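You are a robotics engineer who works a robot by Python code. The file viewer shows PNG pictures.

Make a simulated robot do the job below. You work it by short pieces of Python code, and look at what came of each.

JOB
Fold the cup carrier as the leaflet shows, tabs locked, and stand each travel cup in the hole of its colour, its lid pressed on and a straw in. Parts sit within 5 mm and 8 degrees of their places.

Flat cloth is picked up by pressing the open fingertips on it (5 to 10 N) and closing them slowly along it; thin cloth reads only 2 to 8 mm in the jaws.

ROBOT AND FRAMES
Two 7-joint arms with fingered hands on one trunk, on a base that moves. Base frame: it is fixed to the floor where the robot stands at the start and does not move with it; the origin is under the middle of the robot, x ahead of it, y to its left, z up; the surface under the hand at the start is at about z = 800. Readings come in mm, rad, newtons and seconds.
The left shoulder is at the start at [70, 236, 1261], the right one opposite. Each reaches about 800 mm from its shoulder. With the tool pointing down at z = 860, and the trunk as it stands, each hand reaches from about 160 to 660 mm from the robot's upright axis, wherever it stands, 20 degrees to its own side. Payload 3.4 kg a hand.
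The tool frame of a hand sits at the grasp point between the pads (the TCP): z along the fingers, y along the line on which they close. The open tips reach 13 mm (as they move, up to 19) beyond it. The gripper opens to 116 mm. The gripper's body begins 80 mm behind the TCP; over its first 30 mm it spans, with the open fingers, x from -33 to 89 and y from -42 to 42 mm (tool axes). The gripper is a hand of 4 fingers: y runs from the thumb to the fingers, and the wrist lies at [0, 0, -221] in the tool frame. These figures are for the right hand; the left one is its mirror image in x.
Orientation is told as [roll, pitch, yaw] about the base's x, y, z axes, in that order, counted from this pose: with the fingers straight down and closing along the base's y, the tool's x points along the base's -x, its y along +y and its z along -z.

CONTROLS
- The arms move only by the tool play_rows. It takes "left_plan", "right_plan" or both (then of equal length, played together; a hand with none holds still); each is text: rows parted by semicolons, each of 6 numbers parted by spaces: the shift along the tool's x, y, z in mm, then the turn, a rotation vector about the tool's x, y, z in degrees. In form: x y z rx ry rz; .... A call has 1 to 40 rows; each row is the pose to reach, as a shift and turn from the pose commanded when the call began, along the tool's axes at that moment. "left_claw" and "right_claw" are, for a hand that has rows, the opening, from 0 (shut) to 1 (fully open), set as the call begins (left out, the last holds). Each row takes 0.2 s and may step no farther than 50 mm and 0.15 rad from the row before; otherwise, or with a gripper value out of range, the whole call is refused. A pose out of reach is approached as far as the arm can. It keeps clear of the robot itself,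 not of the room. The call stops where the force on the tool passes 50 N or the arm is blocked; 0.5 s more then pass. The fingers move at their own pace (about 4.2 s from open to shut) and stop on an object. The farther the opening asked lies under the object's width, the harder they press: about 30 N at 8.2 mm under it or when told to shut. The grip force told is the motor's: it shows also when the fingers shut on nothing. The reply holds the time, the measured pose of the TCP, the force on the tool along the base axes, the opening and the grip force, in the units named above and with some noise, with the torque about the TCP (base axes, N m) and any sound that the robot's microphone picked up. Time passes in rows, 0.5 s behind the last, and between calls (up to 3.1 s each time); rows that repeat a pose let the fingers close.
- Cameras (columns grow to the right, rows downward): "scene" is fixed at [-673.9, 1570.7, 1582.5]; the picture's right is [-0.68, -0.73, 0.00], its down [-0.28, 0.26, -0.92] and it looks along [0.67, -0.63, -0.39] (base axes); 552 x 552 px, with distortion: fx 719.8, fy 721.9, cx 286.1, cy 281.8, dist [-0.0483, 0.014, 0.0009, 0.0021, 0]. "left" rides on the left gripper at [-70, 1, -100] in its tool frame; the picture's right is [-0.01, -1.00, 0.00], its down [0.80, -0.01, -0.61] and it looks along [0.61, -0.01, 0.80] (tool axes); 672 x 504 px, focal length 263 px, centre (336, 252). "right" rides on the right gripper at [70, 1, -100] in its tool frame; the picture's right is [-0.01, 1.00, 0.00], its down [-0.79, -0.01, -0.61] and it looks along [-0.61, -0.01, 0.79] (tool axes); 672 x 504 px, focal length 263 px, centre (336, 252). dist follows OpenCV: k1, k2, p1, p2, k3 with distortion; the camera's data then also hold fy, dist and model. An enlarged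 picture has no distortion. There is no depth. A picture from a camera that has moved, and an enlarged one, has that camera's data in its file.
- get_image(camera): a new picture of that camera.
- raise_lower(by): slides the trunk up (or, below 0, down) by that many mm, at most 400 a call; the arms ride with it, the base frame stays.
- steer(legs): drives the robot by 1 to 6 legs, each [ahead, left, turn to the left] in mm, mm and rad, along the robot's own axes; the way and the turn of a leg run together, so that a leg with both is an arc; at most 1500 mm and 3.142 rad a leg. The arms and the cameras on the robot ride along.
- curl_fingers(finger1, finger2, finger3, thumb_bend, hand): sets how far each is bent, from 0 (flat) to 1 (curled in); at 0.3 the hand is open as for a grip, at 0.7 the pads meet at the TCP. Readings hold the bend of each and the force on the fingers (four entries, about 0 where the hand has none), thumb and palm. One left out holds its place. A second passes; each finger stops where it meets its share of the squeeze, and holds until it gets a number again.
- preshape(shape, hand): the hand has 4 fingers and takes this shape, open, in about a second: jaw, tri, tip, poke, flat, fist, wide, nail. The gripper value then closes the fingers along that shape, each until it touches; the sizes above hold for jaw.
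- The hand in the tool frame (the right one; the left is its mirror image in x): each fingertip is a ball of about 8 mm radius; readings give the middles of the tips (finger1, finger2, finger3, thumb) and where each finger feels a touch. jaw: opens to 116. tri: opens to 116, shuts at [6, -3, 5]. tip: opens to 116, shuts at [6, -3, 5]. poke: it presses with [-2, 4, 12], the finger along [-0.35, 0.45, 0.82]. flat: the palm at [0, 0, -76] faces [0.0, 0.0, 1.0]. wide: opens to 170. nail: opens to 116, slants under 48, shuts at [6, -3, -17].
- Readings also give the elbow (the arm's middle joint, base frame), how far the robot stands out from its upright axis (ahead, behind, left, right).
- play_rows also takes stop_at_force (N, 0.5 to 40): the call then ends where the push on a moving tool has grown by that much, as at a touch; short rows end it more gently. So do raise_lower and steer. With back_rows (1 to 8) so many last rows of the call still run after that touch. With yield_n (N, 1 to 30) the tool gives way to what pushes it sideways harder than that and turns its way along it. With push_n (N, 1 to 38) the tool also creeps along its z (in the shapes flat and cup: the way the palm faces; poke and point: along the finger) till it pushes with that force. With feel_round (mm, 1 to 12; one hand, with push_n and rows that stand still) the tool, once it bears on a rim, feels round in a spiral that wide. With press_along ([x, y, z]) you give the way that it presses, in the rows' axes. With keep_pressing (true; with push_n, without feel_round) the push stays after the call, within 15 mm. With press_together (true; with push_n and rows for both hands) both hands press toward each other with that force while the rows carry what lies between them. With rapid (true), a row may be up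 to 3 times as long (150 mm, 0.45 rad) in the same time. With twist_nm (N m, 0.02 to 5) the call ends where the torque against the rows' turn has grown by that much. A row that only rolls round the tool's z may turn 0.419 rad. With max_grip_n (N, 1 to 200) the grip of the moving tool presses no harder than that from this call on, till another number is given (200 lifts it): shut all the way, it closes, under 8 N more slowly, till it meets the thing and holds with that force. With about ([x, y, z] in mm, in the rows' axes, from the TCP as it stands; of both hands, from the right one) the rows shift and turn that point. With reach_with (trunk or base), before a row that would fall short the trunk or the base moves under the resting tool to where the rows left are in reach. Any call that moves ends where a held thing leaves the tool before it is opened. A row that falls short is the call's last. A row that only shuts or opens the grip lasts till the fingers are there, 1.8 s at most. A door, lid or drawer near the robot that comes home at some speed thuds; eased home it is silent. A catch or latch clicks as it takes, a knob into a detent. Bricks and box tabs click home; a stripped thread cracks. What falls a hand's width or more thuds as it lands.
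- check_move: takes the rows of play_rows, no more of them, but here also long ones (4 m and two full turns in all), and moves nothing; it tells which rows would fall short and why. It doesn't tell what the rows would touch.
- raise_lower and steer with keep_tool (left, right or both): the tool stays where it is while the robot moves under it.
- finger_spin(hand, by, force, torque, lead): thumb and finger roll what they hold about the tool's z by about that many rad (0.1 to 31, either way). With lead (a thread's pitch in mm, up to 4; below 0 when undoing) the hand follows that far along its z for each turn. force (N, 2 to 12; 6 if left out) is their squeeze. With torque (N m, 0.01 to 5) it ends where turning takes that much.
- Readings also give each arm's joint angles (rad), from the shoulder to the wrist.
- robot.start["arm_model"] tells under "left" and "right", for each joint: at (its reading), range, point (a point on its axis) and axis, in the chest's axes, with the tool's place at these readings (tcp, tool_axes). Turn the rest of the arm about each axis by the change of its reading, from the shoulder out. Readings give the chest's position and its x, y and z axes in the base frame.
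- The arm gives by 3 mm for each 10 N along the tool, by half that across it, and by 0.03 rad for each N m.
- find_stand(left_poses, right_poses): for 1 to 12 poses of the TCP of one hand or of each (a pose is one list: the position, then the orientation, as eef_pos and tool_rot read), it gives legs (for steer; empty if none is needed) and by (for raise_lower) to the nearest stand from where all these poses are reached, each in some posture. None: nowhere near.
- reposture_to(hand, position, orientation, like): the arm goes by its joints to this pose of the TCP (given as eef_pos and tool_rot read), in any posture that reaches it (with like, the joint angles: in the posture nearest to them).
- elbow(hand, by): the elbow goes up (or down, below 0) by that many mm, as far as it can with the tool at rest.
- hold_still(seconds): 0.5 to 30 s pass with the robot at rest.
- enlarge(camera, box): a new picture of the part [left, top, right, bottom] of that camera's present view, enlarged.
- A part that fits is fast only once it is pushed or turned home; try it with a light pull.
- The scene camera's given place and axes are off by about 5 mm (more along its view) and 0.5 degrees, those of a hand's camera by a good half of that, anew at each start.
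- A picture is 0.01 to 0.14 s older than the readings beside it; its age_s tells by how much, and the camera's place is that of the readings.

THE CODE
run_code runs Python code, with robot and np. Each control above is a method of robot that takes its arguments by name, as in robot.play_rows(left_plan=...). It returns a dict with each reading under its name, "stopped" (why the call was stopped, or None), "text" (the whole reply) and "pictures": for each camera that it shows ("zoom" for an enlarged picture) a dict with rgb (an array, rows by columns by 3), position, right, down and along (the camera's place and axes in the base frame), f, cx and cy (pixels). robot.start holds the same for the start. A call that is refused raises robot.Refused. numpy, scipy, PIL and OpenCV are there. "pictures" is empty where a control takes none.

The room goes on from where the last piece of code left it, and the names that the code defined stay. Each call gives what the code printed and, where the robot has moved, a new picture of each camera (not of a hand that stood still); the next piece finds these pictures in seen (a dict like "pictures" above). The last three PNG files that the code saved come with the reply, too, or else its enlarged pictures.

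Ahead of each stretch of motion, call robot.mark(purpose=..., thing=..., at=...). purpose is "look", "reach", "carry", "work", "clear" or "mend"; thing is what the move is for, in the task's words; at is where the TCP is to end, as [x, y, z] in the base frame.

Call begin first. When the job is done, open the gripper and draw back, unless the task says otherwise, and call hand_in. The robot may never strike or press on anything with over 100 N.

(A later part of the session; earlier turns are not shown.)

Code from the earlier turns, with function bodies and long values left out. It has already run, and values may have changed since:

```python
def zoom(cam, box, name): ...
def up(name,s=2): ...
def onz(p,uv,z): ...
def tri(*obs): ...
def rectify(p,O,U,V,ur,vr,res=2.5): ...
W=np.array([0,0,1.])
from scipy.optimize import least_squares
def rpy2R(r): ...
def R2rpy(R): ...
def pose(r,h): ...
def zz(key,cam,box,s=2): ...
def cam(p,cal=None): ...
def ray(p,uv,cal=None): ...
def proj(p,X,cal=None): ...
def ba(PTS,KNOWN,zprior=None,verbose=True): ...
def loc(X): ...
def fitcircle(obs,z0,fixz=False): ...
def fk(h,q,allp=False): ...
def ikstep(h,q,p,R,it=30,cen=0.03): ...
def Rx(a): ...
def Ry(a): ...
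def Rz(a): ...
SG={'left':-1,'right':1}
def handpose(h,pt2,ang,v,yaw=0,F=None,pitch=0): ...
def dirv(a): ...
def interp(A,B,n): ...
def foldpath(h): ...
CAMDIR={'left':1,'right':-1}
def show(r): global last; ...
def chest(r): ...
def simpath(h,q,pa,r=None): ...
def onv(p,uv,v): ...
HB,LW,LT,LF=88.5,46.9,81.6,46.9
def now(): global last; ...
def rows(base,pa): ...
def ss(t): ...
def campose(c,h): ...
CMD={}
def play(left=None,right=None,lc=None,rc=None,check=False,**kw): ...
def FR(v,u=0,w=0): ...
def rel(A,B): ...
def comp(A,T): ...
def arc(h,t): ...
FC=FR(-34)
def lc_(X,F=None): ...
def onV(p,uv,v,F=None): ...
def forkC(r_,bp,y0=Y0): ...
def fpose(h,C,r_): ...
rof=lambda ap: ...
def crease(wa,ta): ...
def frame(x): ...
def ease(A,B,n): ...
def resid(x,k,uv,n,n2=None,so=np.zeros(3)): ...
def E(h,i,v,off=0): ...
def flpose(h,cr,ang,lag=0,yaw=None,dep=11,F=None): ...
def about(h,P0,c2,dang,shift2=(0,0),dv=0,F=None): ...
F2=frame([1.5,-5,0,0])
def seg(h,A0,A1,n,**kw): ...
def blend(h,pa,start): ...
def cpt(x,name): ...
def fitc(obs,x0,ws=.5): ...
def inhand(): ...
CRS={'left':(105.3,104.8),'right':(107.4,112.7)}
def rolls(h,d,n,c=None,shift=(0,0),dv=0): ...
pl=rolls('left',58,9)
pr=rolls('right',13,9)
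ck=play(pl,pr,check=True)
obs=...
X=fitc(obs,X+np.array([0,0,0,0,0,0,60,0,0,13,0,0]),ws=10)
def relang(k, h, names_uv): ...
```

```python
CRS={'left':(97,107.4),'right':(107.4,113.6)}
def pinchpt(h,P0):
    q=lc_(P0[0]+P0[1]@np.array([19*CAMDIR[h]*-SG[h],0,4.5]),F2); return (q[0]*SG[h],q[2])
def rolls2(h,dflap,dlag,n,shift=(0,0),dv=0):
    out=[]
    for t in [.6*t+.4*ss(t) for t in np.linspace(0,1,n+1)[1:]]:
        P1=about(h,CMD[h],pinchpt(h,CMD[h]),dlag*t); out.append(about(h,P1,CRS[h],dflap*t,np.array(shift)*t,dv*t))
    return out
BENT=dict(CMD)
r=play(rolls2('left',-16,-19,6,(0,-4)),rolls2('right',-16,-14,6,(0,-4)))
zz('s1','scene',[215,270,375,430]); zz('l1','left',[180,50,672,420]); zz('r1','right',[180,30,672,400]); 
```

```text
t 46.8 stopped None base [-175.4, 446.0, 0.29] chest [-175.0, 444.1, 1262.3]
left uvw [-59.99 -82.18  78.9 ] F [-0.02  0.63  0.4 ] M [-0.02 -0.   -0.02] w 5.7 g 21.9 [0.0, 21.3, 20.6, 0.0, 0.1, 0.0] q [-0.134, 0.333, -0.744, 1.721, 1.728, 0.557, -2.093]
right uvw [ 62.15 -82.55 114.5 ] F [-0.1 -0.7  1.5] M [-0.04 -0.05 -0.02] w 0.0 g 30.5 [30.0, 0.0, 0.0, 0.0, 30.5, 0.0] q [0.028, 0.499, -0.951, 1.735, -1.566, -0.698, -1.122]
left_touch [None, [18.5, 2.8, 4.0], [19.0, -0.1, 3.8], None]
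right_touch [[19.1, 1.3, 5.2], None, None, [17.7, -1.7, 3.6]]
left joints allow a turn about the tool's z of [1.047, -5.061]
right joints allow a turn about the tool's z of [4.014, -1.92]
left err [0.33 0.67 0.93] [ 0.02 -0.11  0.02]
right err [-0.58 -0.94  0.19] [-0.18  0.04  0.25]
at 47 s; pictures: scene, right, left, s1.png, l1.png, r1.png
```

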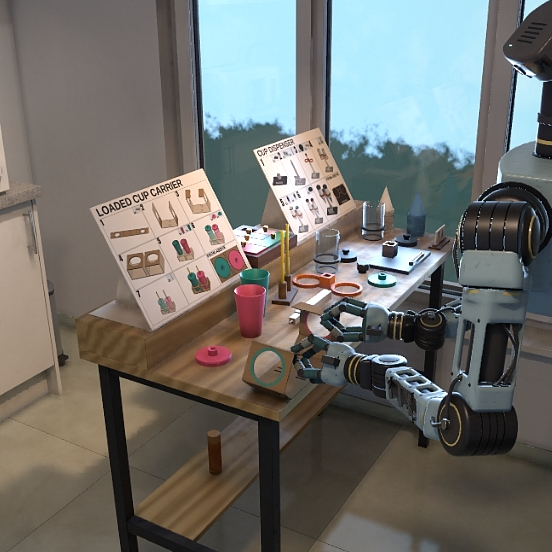

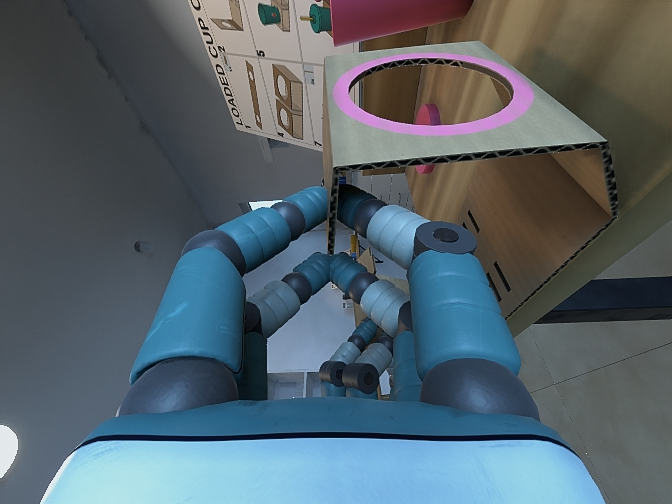

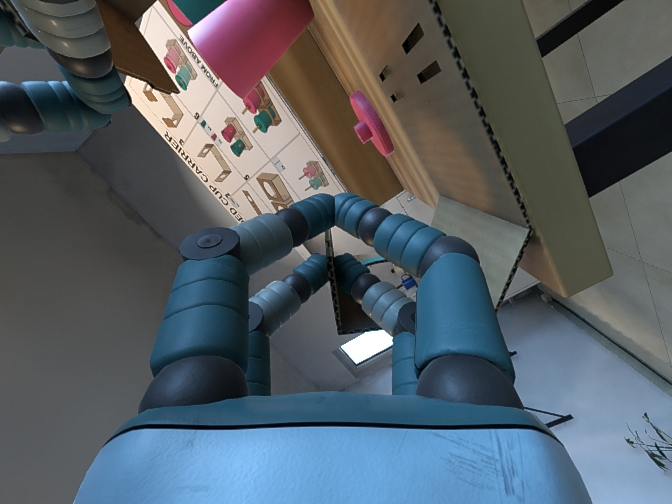

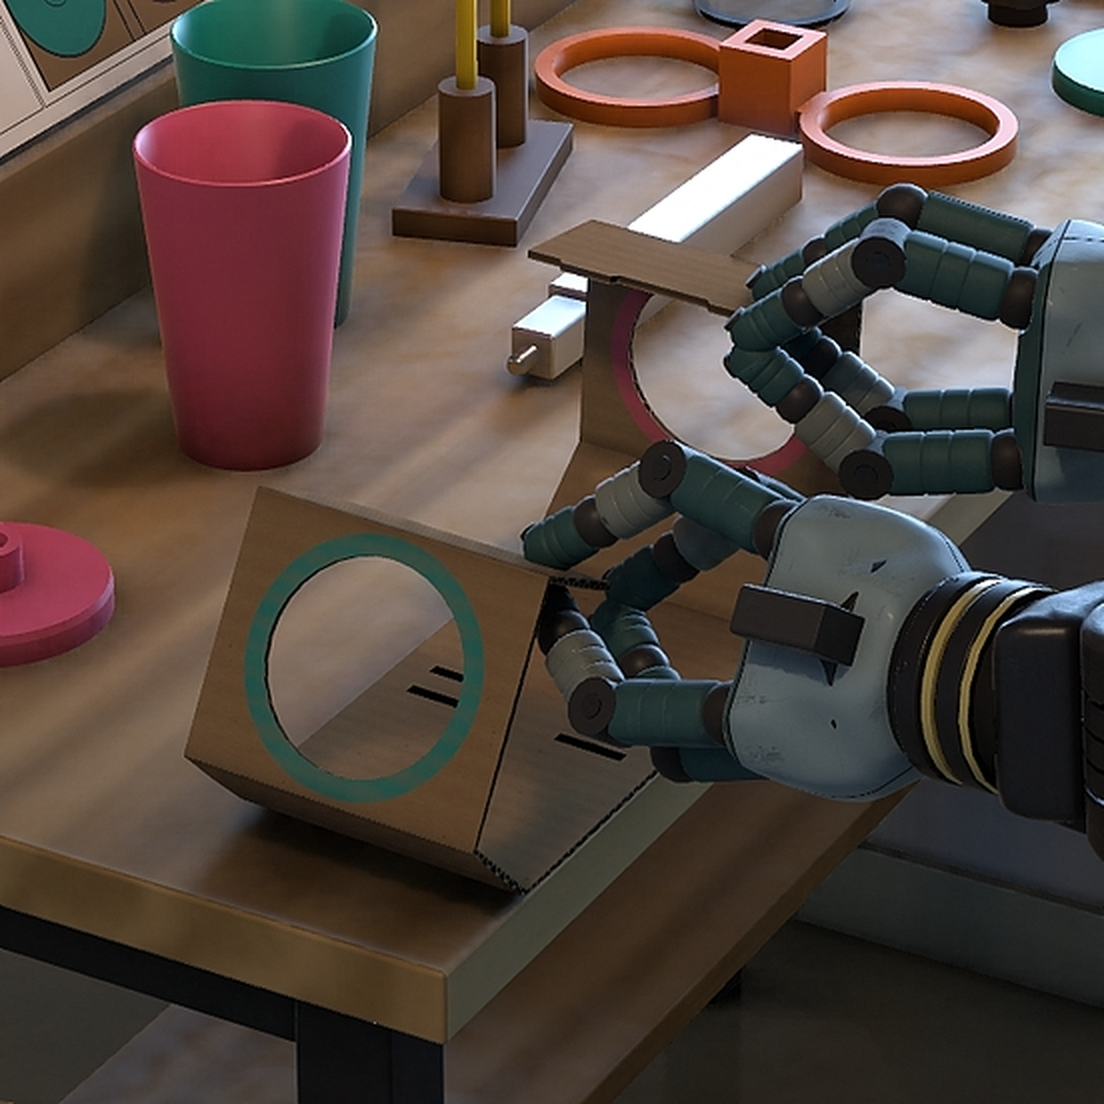

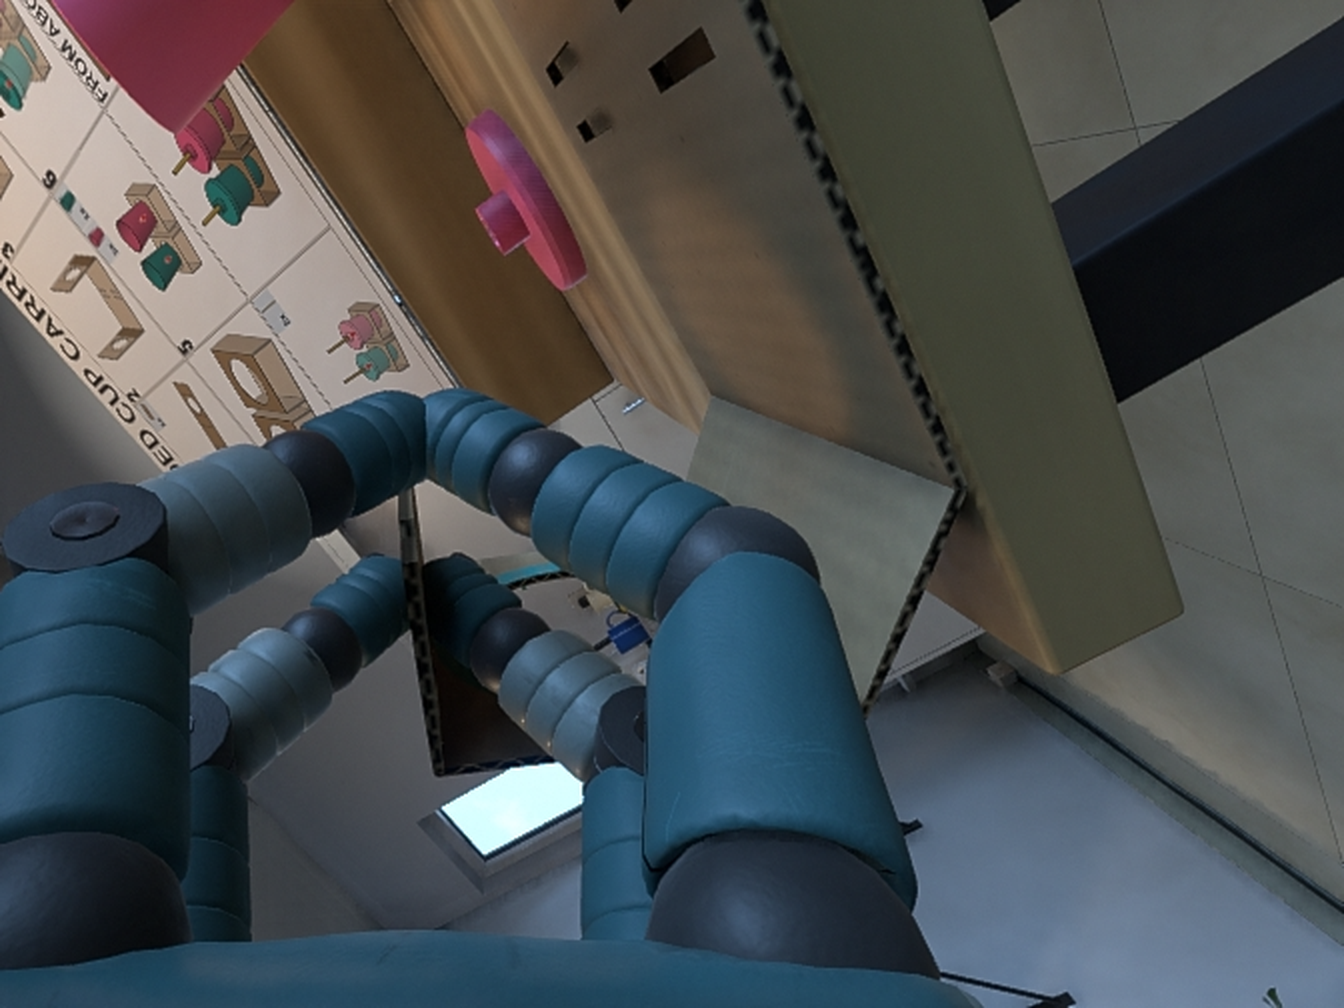

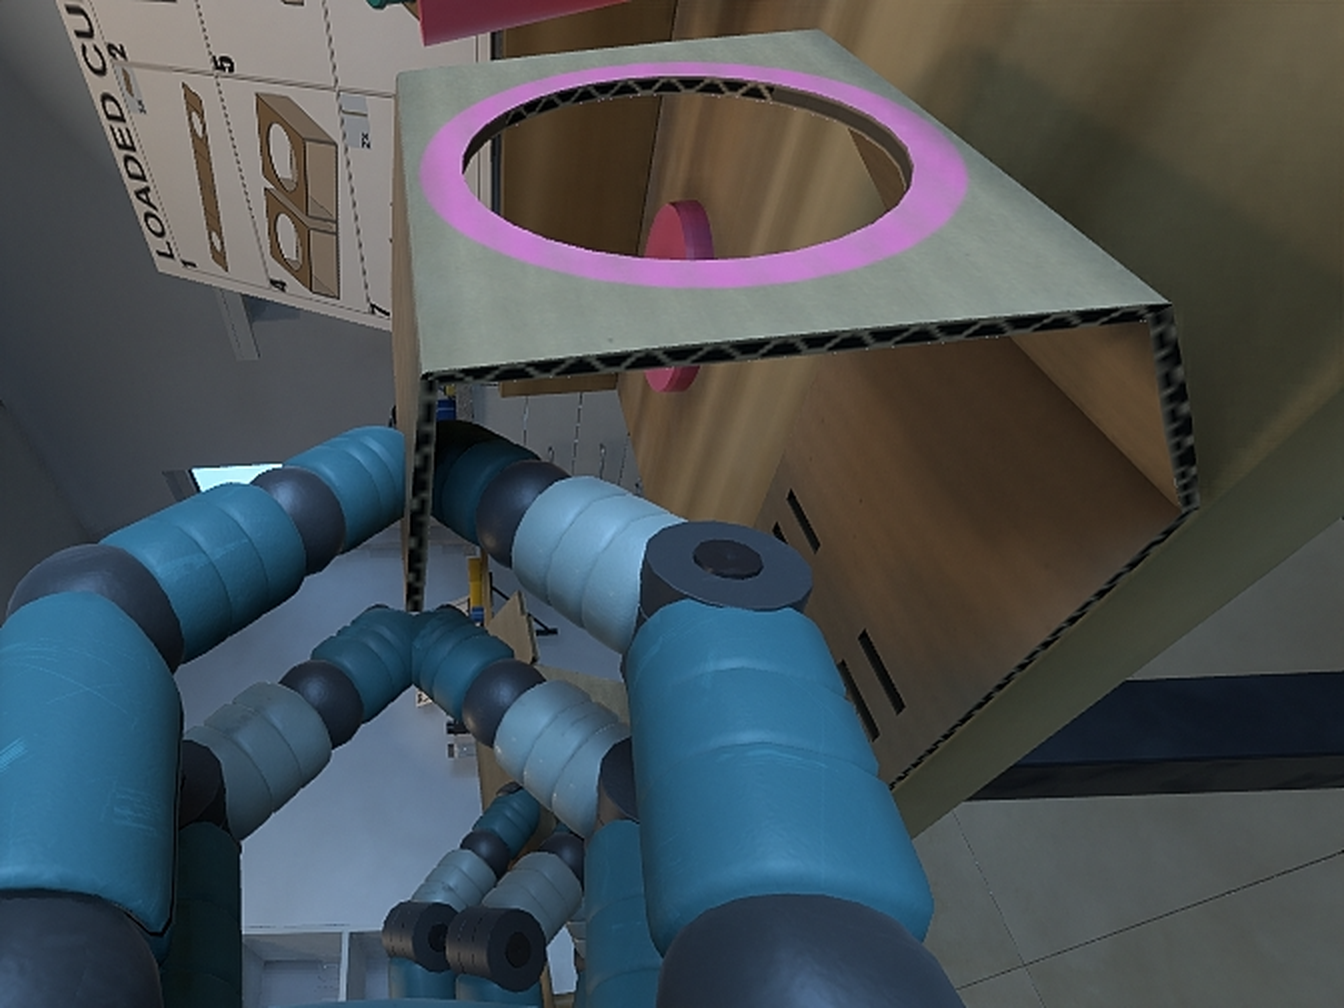

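```python
obs=[('s1',(522,890),('l',0,-50)),('s1',(476,853),('l',1,-50)),('s1',(185,755),('l',1,50,-1.4)),('s1',(529,254),('r',3,50)),('s1',(594,220),('r',2,50,-1.4)),('s1',(558,737),('b',-6.9,-15)),('s1',(410,689),('b',-6.9,39)),('s1',(258,487),('l',2,50,-1.4)),('s1',(551,577),('l',2,-50)),('s1',(580,441),('r',1,50,1.4)),
('l1',(411,570),('l',3,-50)),('l1',(439,771),('l',2,-50)),('l1',(957,490),('l',0,-50)),('l1',(868,708),*E('l',1,-50)),('l1',(711,395),('l',0,50,1.4)),('l1',(548,760),*E('l',2,-50)),('l1',(709,41),('b',-6.9,-39.2)),('l1',(581,134),('b',-6.9,39.2)),
('r1',(430,380),('r',2,-50)),('r1',(414,606),*E('r',3,-50)),('r1',(1162,311),('r',1,-50)),('r1',(1190,508),('r',0,-50)),('r1',(399,72),('r',2,50,-1.4)),('r1',(818,30),('r',1,50,-1.4)),('r1',(901,709),('b',6.9,-39.2))]
X=fitc(obs,X+np.array([0,0,0,0,0,0,-16,0,0,-16,0,0]),ws=10); inhand()
relang('r1','right',[(1190,508),(1162,311),(430,380),(414,606)]);relang('l1','left',[(548,760),(439,771),(411,570)])
for h in SG:
    R=CMD[h][1]; e=R[:,0]*CAMDIR[h]*SG[h]; print(h,'row',np.degrees(np.arctan2(e[2],SG[h]*e@F2[1]))%360)
```

```text
pose [-15.64  -0.87   1.09  -0.34] tilt [0.87 2.99] L [ 42.58 118.11 207.39] rel [75.53 89.28] R [ 42.37  91.02 173.13] rel [48.65 82.11] so [ 0.35 -0.29 -0.92]
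sd [0.27 0.4  0.27 0.1  0.64 0.38 0.93 0.79 0.35 0.69 0.19 0.15]
res [1.28 1.13 0.9  0.5  1.12 0.24 0.43 0.29 0.56 0.26 0.89 0.87 0.59 0.17 0.5  0.41 1.13 0.68 0.33 0.48 1.07 0.3  0.24 0.38 0.66]
left knee [140.02  32.04] crease [100.51 103.32] flap 208.2 s 28.176257557725886 n 0.48224116732885325 depth 16.72741755797501
right knee [106.13  28.18] crease [105.89 109.67] flap 172.3 s 28.097122049042376 n -1.1763975122543648 depth 18.448619817382117
right pts [[70.6, -3.0], [105.6, 26.5], [105.8, 109.3], [63.4, 114.9]] len [45.85 82.82 42.79] ang [ 40.11  89.89 172.47] rel [49.78 82.58]
left pts [[110.1, 84.9], [99.5, 103.0], [62.5, 82.9]] len [20.94 42.05] ang [120.48 208.48] rel [88.]
left row 216.0
right row 176.00000000000003
at 47 s; pictures: none, as the robot has not moved
```

```python
r=play(right=[CMD['right']]*6,rc=28)
zz('s1','scene',[215,270,375,430]); zz('l1','left',[180,50,672,420]); zz('r1','right',[180,30,672,400]); 
```

```text
t 49.6 stopped None base [-175.4, 446.0, 0.29] chest [-174.9, 444.1, 1262.3]
left uvw [-60.02 -82.28  79.  ] F [0.14 0.48 1.  ] M [ 0.02  0.04 -0.01] w 6.7 g 28.9 [0.0, 4.8, 4.3, 0.0, 0.0, 0.0] q [-0.134, 0.333, -0.744, 1.723, 1.728, 0.557, -2.094]
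right uvw [ 62.62 -81.33 114.9 ] F [0.46 0.49 0.3 ] M [-0.    0.02  0.  ] w 26.7 g 0.0 [0.1, 0.0, 0.0, 0.1, 0.4, 0.0] q [0.03, 0.497, -0.951, 1.73, -1.567, -0.696, -1.121]
left_mean force [-0.1, -0.18, 0.31]
left_touch [None, [18.2, 2.8, 5.0], [19.8, 0.4, 4.4], None]
right_mean force [0.14, 0.11, 0.31]
right_touch [None, None, None, [15.3, -15.2, 5.7]]
right joints allow a turn about the tool's z of [4.014, -1.92]
right err [-0.11  0.28  0.59] [-0.18  0.04  0.14]
at 50 s; pictures: scene, right, s1.png, l1.png, r1.png
```

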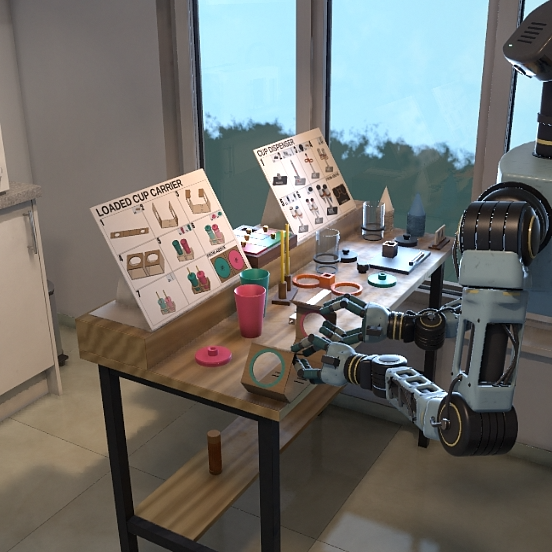

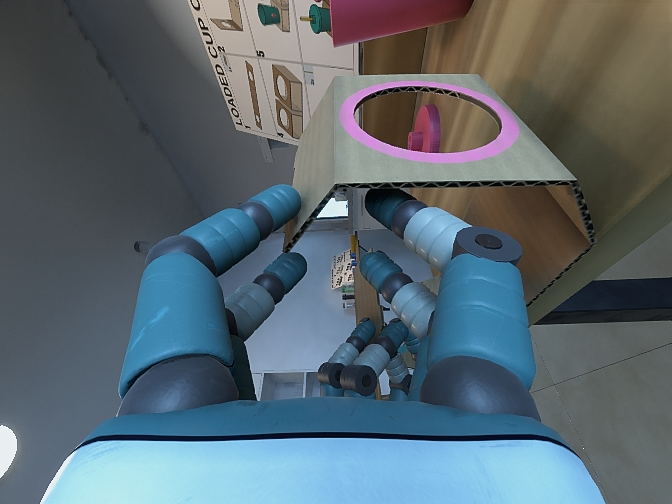

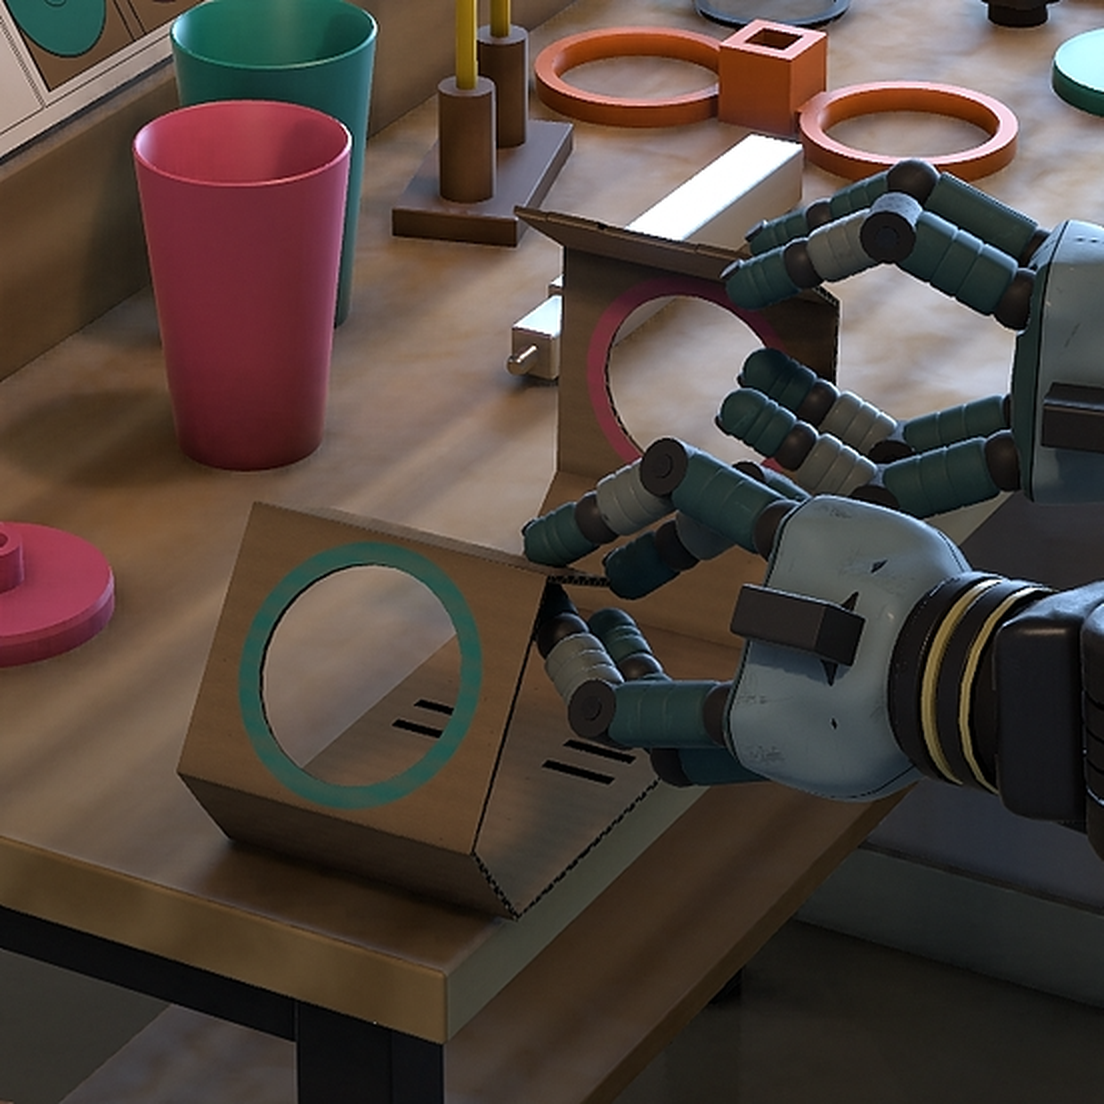

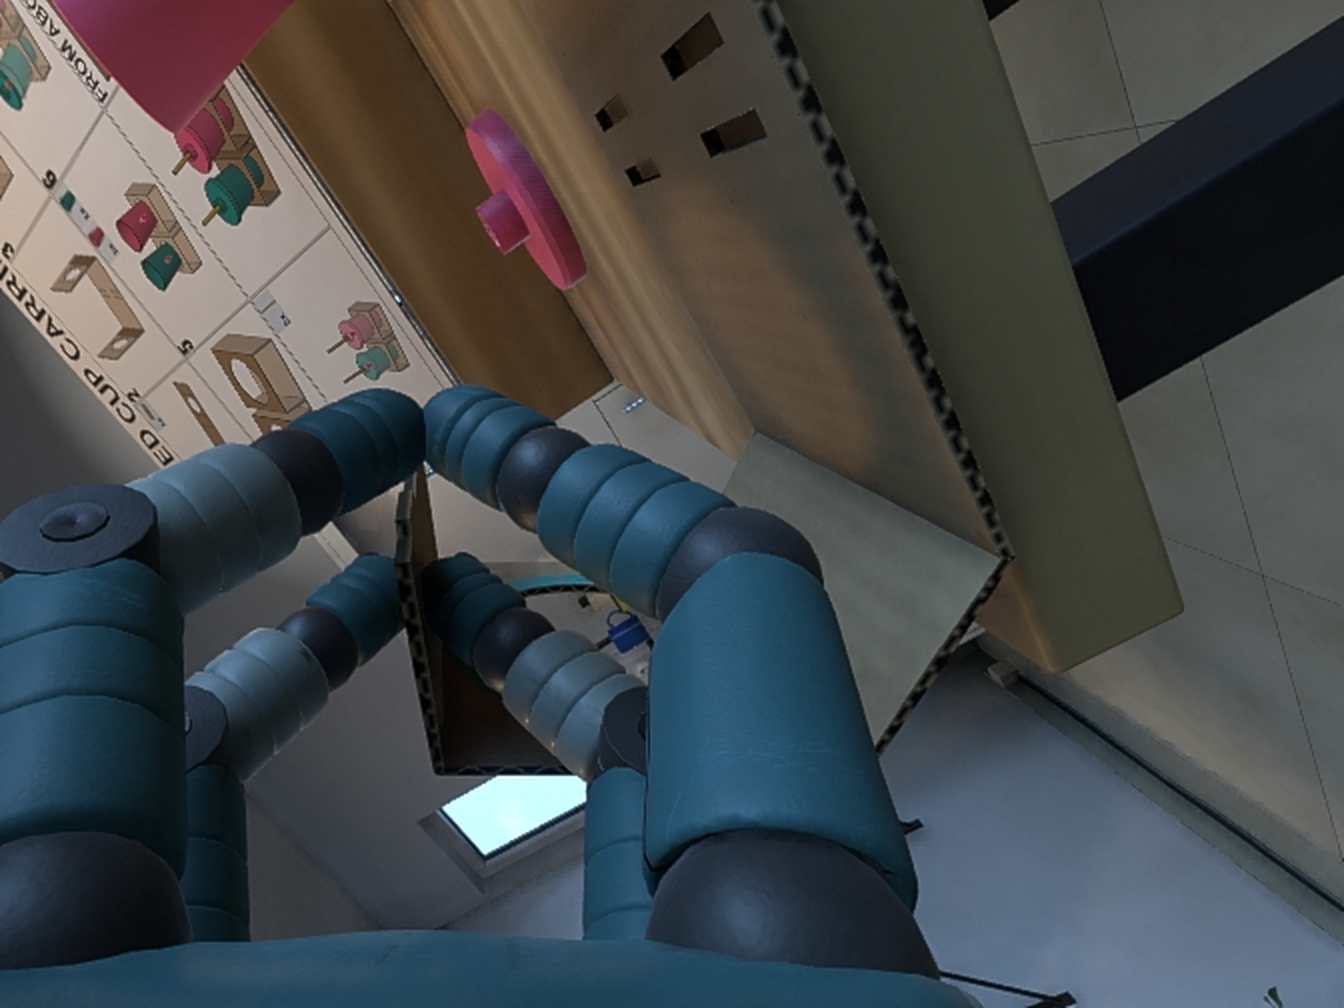

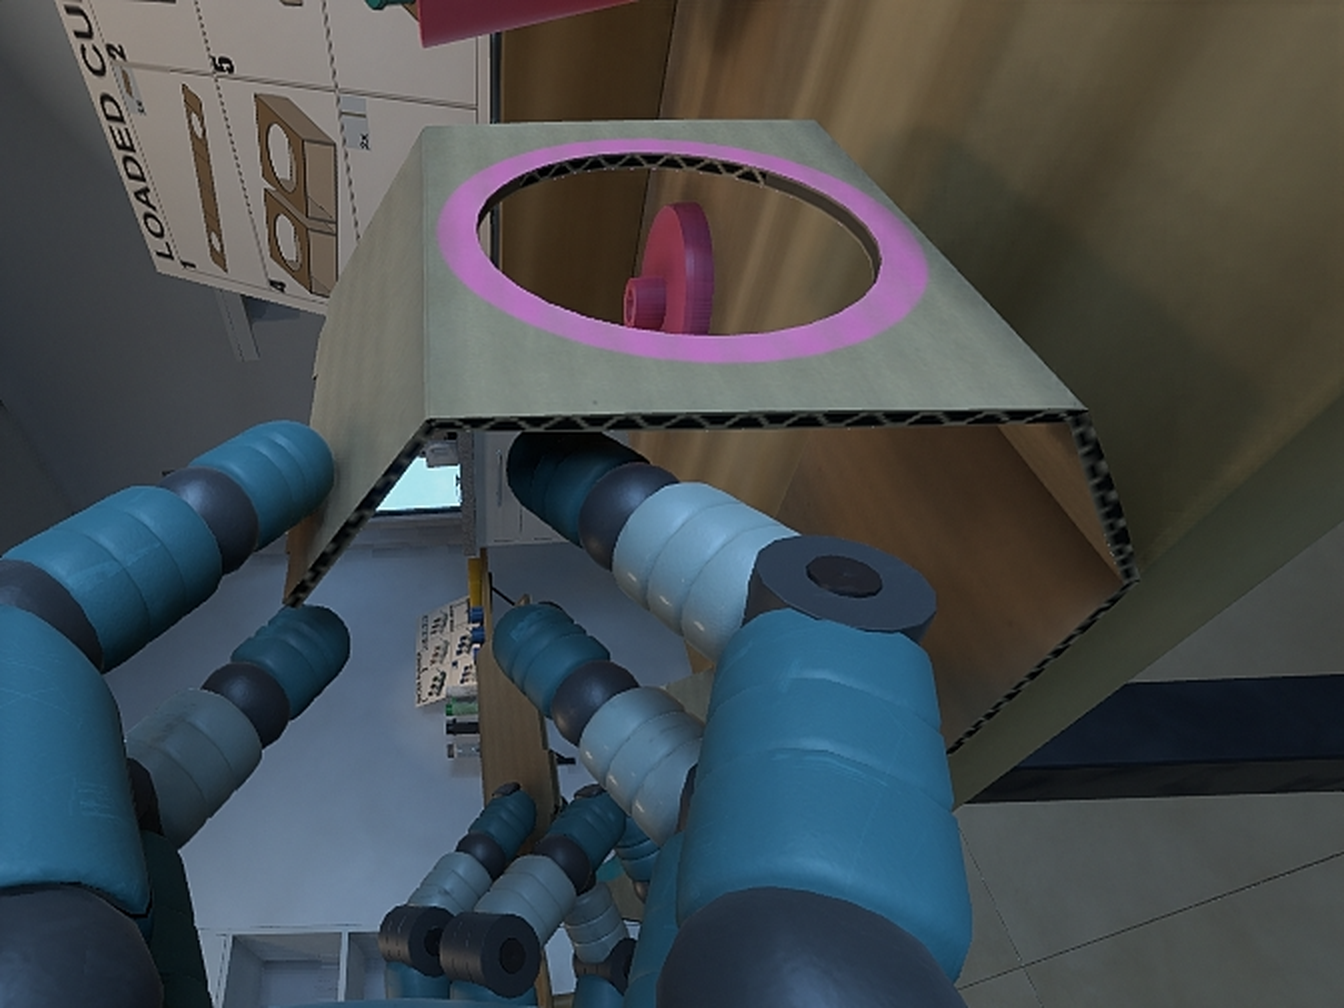

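```python
obs=[('s1',(515,915),('l',0,-50)),('s1',(474,853),('l',1,-50)),('s1',(178,772),('l',1,50,-1.4)),('s1',(229,838),('l',0,50,-1.4)),('s1',(515,210),('r',3,50)),('s1',(564,247),('r',2,50,1.4)),('s1',(546,764),('b',-6.9,-15)),('s1',(395,722),('b',-6.9,39)),('s1',(253,502),('l',2,50,-1.4)),('s1',(549,577),('l',2,-50)),('s1',(557,471),('r',1,50,1.4)),
('l1',(404,566),('l',3,-50)),('l1',(439,770),('l',2,-50)),('l1',(1006,558),('l',0,-50)),('l1',(881,748),*E('l',1,-50)),('l1',(754,432),('l',0,50,1.4)),('l1',(570,770),*E('l',2,-50)),('l1',(761,122),('b',-6.9,-39.2)),('l1',(629,177),('b',-6.9,39.2)),
('r1',(431,426),('r',2,-50)),('r1',(291,604),('r',3,-50)),('r1',(1079,415),('r',1,-50)),('r1',(1132,580),('r',0,-50)),('r1',(426,127),('r',2,50,-1.4)),('r1',(815,120),('r',1,50,-1.4))]
X=fitc(obs,X+np.array([0,0,0,0,0,0,0,0,0,-25,0,0]),ws=10); inhand()
```

```text
pose [-30.12  -4.15  -1.41   0.68] tilt [0.97 0.22] L [ 51.51 124.77 205.74] rel [73.26 80.97] R [ 41.58  88.17 143.77] rel [46.59 55.6 ] so [ 0.59 -0.45 -1.21]
sd [0.29 0.42 0.28 0.09 0.6  0.39 0.94 0.81 0.36 0.69 0.18 0.14]
res [1.1  0.96 1.03 0.91 0.71 0.88 0.34 0.17 0.43 0.57 0.3  0.36 0.61 0.6  0.37 0.92 0.65 1.37 0.88 0.2  0.71 1.12 0.67 0.4  0.76]
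left knee [148.08  37.09] crease [100.42 103.32] flap 206.7 s 28.07021770895147 n 1.268305950841962 depth 16.391344055884183
right knee [93.05 27.43] crease [ 97.04 108.93] flap 142.8 s 18.435579370088256 n 6.862821534815056 depth 14.077935514741718
at 50 s; pictures: none, as the robot has not moved
```

```python
robot.mark(purpose='work',thing='cup carrier',at=CMD['right'][0].tolist())
g=about('right',CMD['right'],(0,0),0,(-10.5,4.5),-3)
r=play(right=ease(CMD['right'],g,3)+[g]*4,rc=0)
CRS={'left':(100.4,103.3),'right':(97,109)}
pl=rolls2('left',16,14,9); pr=rolls2('right',54,0,9,(4,0))
ck=play(pl,pr,check=True)
if ck['text'].startswith('every') and r['right_finger forces'][0]>15:
    r=play(pl,pr)
zz('s1','scene',[215,270,375,430]); zz('l1','left',[180,50,672,420]); zz('r1','right',[180,30,672,400]); 
```

```text
t 51.8 stopped None base [-175.4, 446.0, 0.29] chest [-174.8, 444.3, 1262.2]
left uvw [-60.12 -82.25  78.8 ] F [0.01 0.73 0.1 ] M [ 0.01 -0.   -0.02] w 5.9 g 22.1 [0.0, 21.1, 20.8, 0.0, 0.0, 0.0] q [-0.134, 0.333, -0.744, 1.723, 1.728, 0.557, -2.093]
right uvw [ 51.37 -83.73 119.  ] F [-0.05 -0.51  0.3 ] M [-0.01  0.01  0.03] w 7.7 g 30.8 [25.9, 0.1, 0.0, 0.0, 25.7, 0.0] q [0.024, 0.475, -0.955, 1.74, -1.555, -0.7, -1.159]
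left_mean force [0.03, -0.12, 0.03]
left_touch [None, [17.2, 3.3, 4.3], [19.2, -1.5, 4.4], None]
right_mean force [-0.26, 0.0, -0.06]
right_touch [[20.4, -5.5, 2.6], None, None, [16.4, -8.9, 3.0]]
right joints allow a turn about the tool's z of [4.014, -1.745]
right err [-0.89  0.99  0.19] [-0.18  0.04  0.14]
every row is in reach
left fingertips at the last pose, as now bent (base frame): [[267.0, 641.0, 854.0], [277.0, 657.0, 887.0], [273.0, 667.0, 883.0], [265.0, 650.0, 850.0]]
right fingertips at the last pose, as now bent (base frame): [[316.0, 513.0, 894.0], [302.0, 529.0, 861.0], [300.0, 535.0, 867.0], [313.0, 522.0, 902.0]]
t 54.4 stopped None base [-175.4, 446.0, 0.29] chest [-174.9, 444.3, 1262.3]
left uvw [-72.58 -83.46  65.7 ] F [0.83 0.69 0.1 ] M [ 0.02 -0.12  0.03] w 7.7 g 2.9 [0.0, 5.5, 6.8, 0.0, 0.0, 0.0] q [-0.115, 0.326, -0.777, 1.733, 1.913, 0.691, -2.759]
right uvw [ 66.42 -83.29  77.  ] F [-0.89  0.16 -0.7 ] M [ 0.04  0.07 -0.03] w 7.6 g 29.9 [29.6, 0.0, 0.1, 0.1, 26.5, 0.0] q [0.033, 0.464, -0.965, 1.754, -1.18, -0.759, -2.368]
left_touch [None, [16.6, 3.1, 5.6], [20.3, -0.2, 3.2], None]
right_touch [[19.8, -5.6, 1.6], None, None, [18.0, -9.7, 3.2]]
left joints allow a turn about the tool's z of [0.349, -3.491]
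right joints allow a turn about the tool's z of [4.538, -0.698]
left err [-0.6  -0.48 -0.45] [-0.04 -0.11  0.17]
right err [0.16 1.28 0.43] [-0.24  0.21 -0.  ]
at 57 s; pictures: scene, right, left, s1.png, l1.png, r1.png
```

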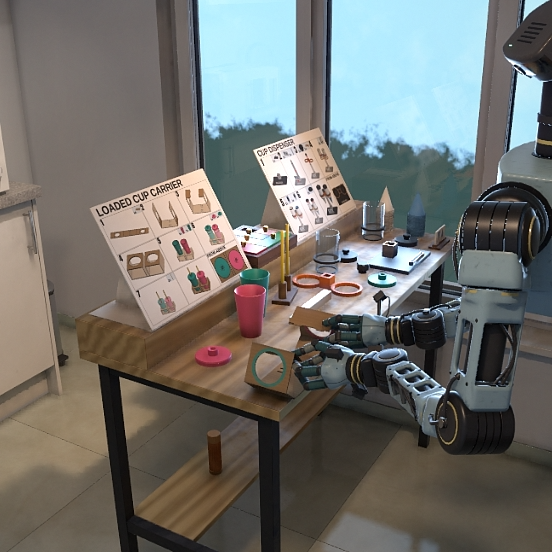

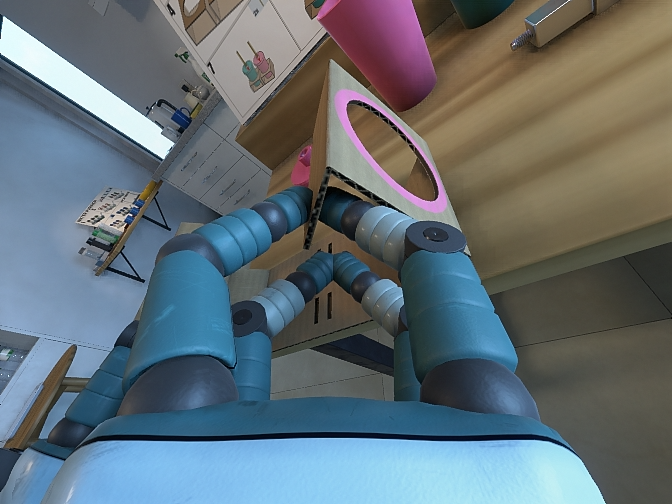

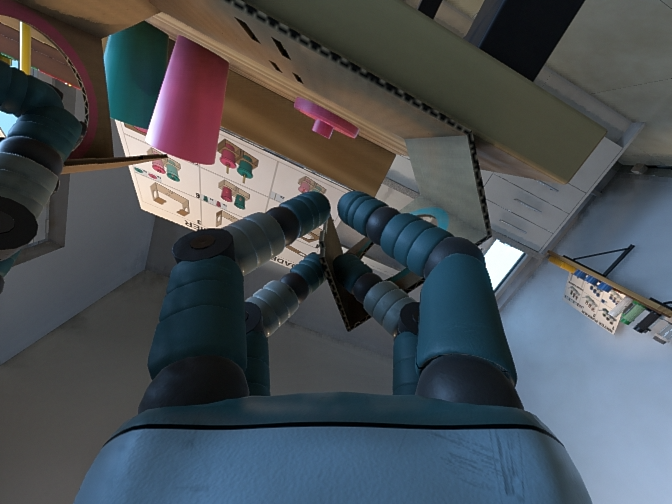

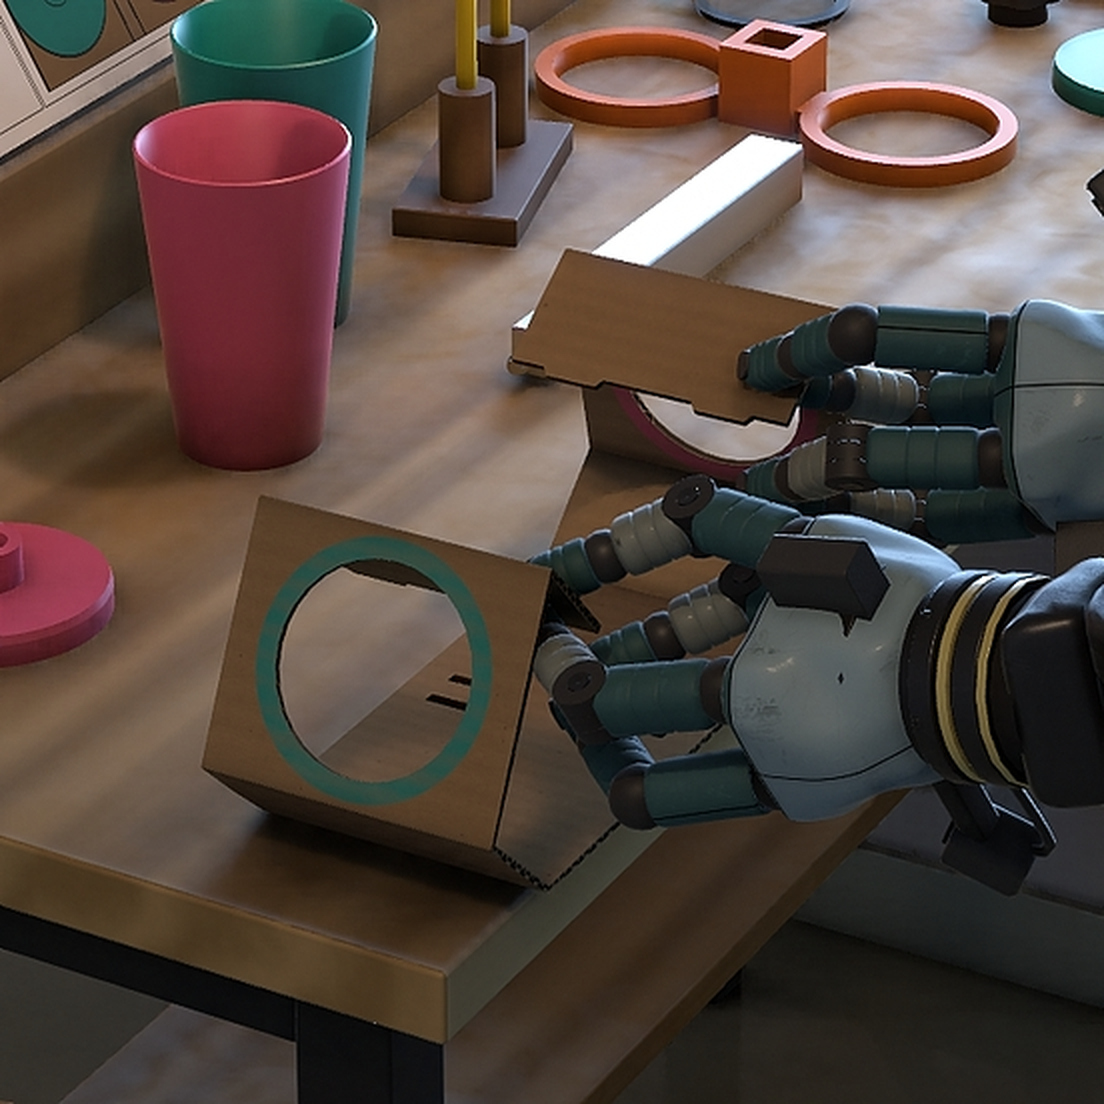

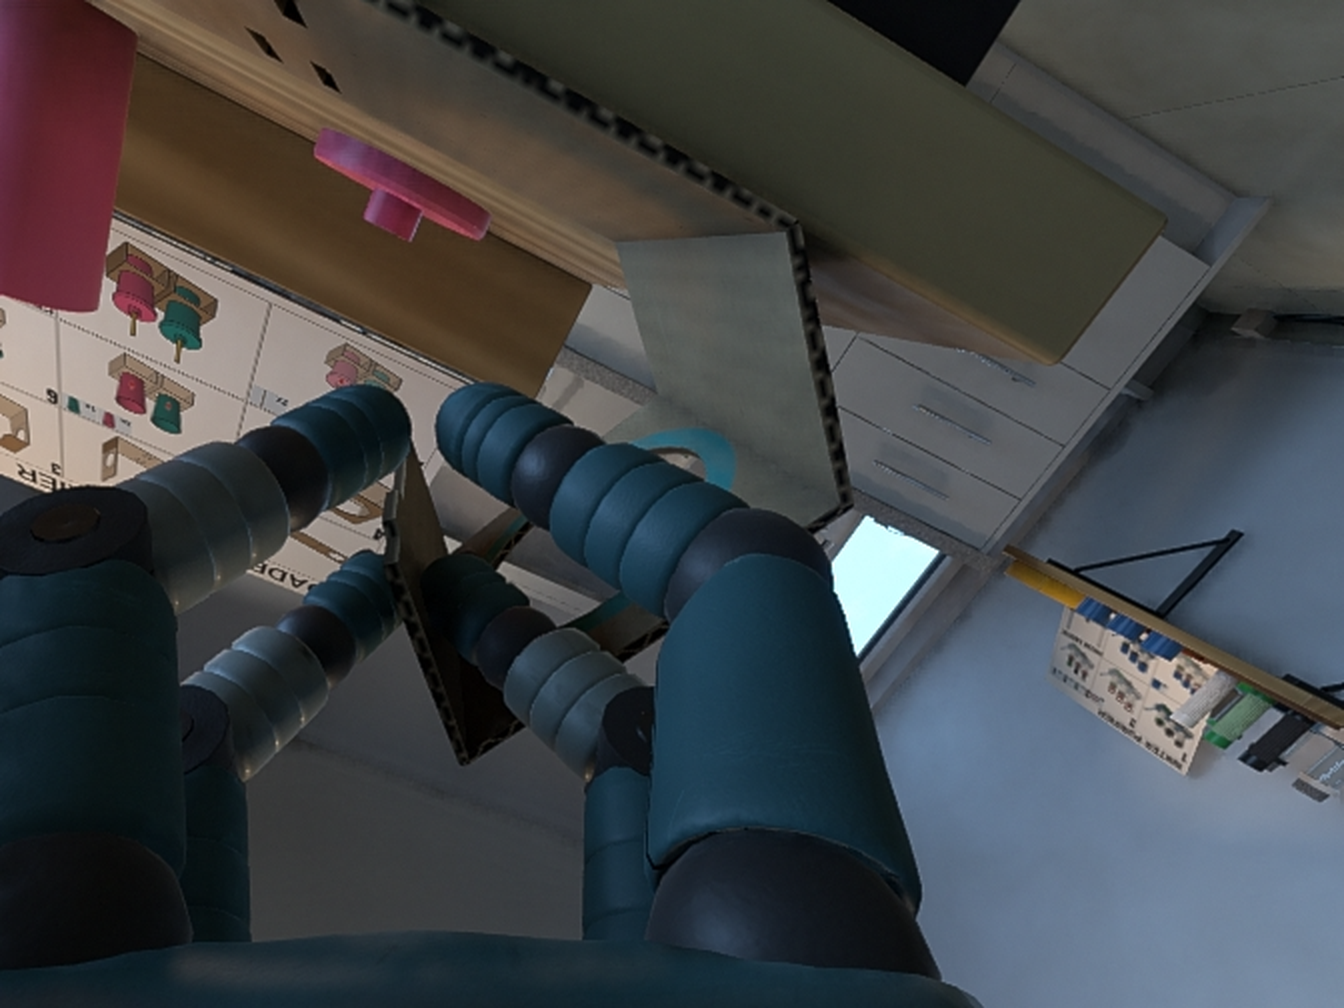

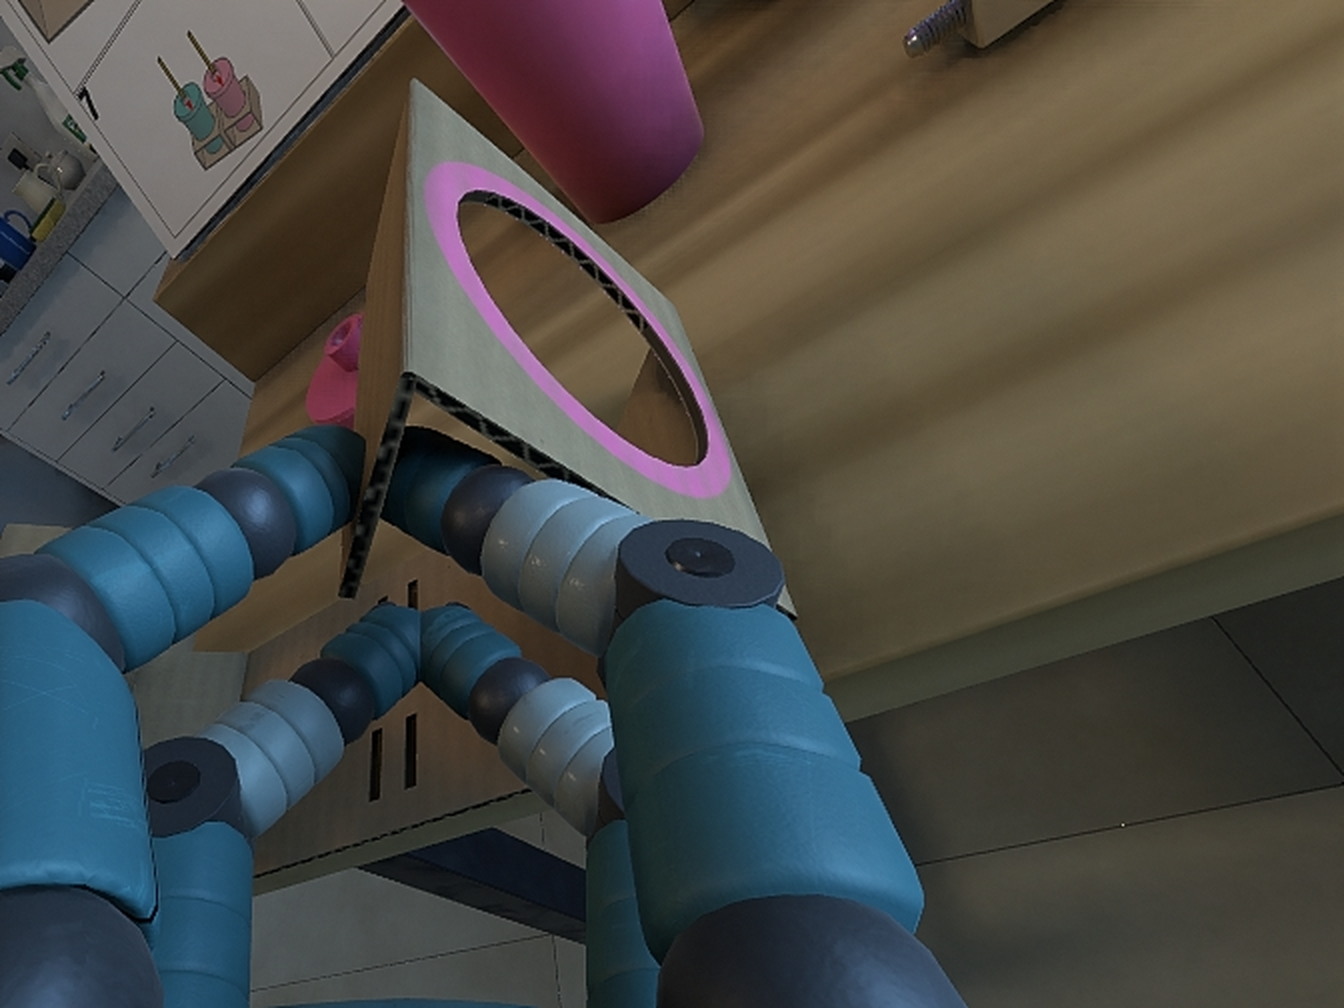

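```python
obs=[('s1',(544,887),('l',0,-50)),('s1',(495,850),('l',1,-50)),('s1',(202,767),('l',1,50,-1.4)),('s1',(511,358),('r',3,50)),('s1',(567,249),('r',2,50,-1.4)),('s1',(429,697),('b',-6.9,39)),('s1',(260,496),('l',2,50,-1.4)),('s1',(551,569),('l',2,-50)),('s1',(590,448),('r',1,50,1.4)),
('l1',(391,565),('l',3,-50)),('l1',(466,759),('l',2,-50)),('l1',(794,226),('l',0,-50)),('l1',(846,505),('l',1,-50)),('l1',(617,241),('l',0,50,1.4)),('l1',(656,393),('l',1,50,1.4)),
('r1',(411,380),('r',2,-50)),('r1',(347,597),('r',3,-50)),('r1',(560,474),*E('r',2,-50)),('r1',(414,78),('r',2,50,-1.4)),('r1',(672,302),('r',1,50,-1.4)),('r1',(411,786),('b',6.9,-39.2)),('r1',(375,800),('b',-6.9,-39.2)),('r1',(248,653),('l',0,50,1.4))]
X=fitc(obs,X+np.array([10,0,0,0,0,0,20,0,10,75,0,0]),ws=10); inhand()
r=robot.hold_still(seconds=10); show(r)
zz('l2','left',[180,50,672,420]); zz('r2','right',[180,30,672,400]); 
```

```text
pose [-11.26  -5.17  -0.63   0.24] tilt [0.11 0.23] L [ 43.33 115.08 228.  ] rel [ 71.75 112.91] R [ 42.55 102.6  214.19] rel [ 60.05 111.59] so [-0.72  0.61  0.02]
sd [0.32 0.38 0.32 0.1  0.64 0.4  0.97 1.03 0.32 0.83 0.22 0.15]
res [1.73 0.79 0.28 0.73 0.39 0.6  0.92 1.21 1.42 0.36 1.05 1.63 0.18 1.58 1.5  0.25 0.57 0.11 1.11 2.04 1.24 0.79 0.72]
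left knee [135.1   31.59] crease [100.36 105.43] flap 228.1 s 29.595973168784646 n 0.061828072913996585 depth 16.98564945536173
right knee [110.56  30.64] crease [ 92.92 110.31] flap 214.1 s 25.03361934284391 n 6.089544097354475 depth 13.181371112146287
t 66.9 stopped None base [-175.4, 446.0, 0.29] chest [-174.8, 444.3, 1262.2]
left uvw [-72.77 -83.4   65.4 ] F [ 1.27 -0.27  0.1 ] M [-0.02 -0.06  0.03] w 6.3 g 12.6 [0.0, 25.0, 26.2, 0.0, 0.0, 0.0] q [-0.115, 0.326, -0.777, 1.733, 1.915, 0.691, -2.761]
right uvw [ 66.73 -83.28  76.6 ] F [-0.58 -0.56 -0.3 ] M [-0.02  0.05 -0.06] w 7.7 g 29.8 [29.3, 0.0, 0.0, 0.1, 27.3, 0.0] q [0.031, 0.464, -0.965, 1.752, -1.18, -0.759, -2.367]
left_mean force [0.02, -0.61, 0.23]
left_touch [None, [16.9, 3.1, 4.2], [20.2, -0.9, 3.4], None]
right_mean force [-0.05, 0.59, 0.04]
right_touch [[20.3, -6.1, 2.0], None, None, [17.5, -10.0, 3.0]]
at 68 s; pictures: scene, l2.png, r2.png
```

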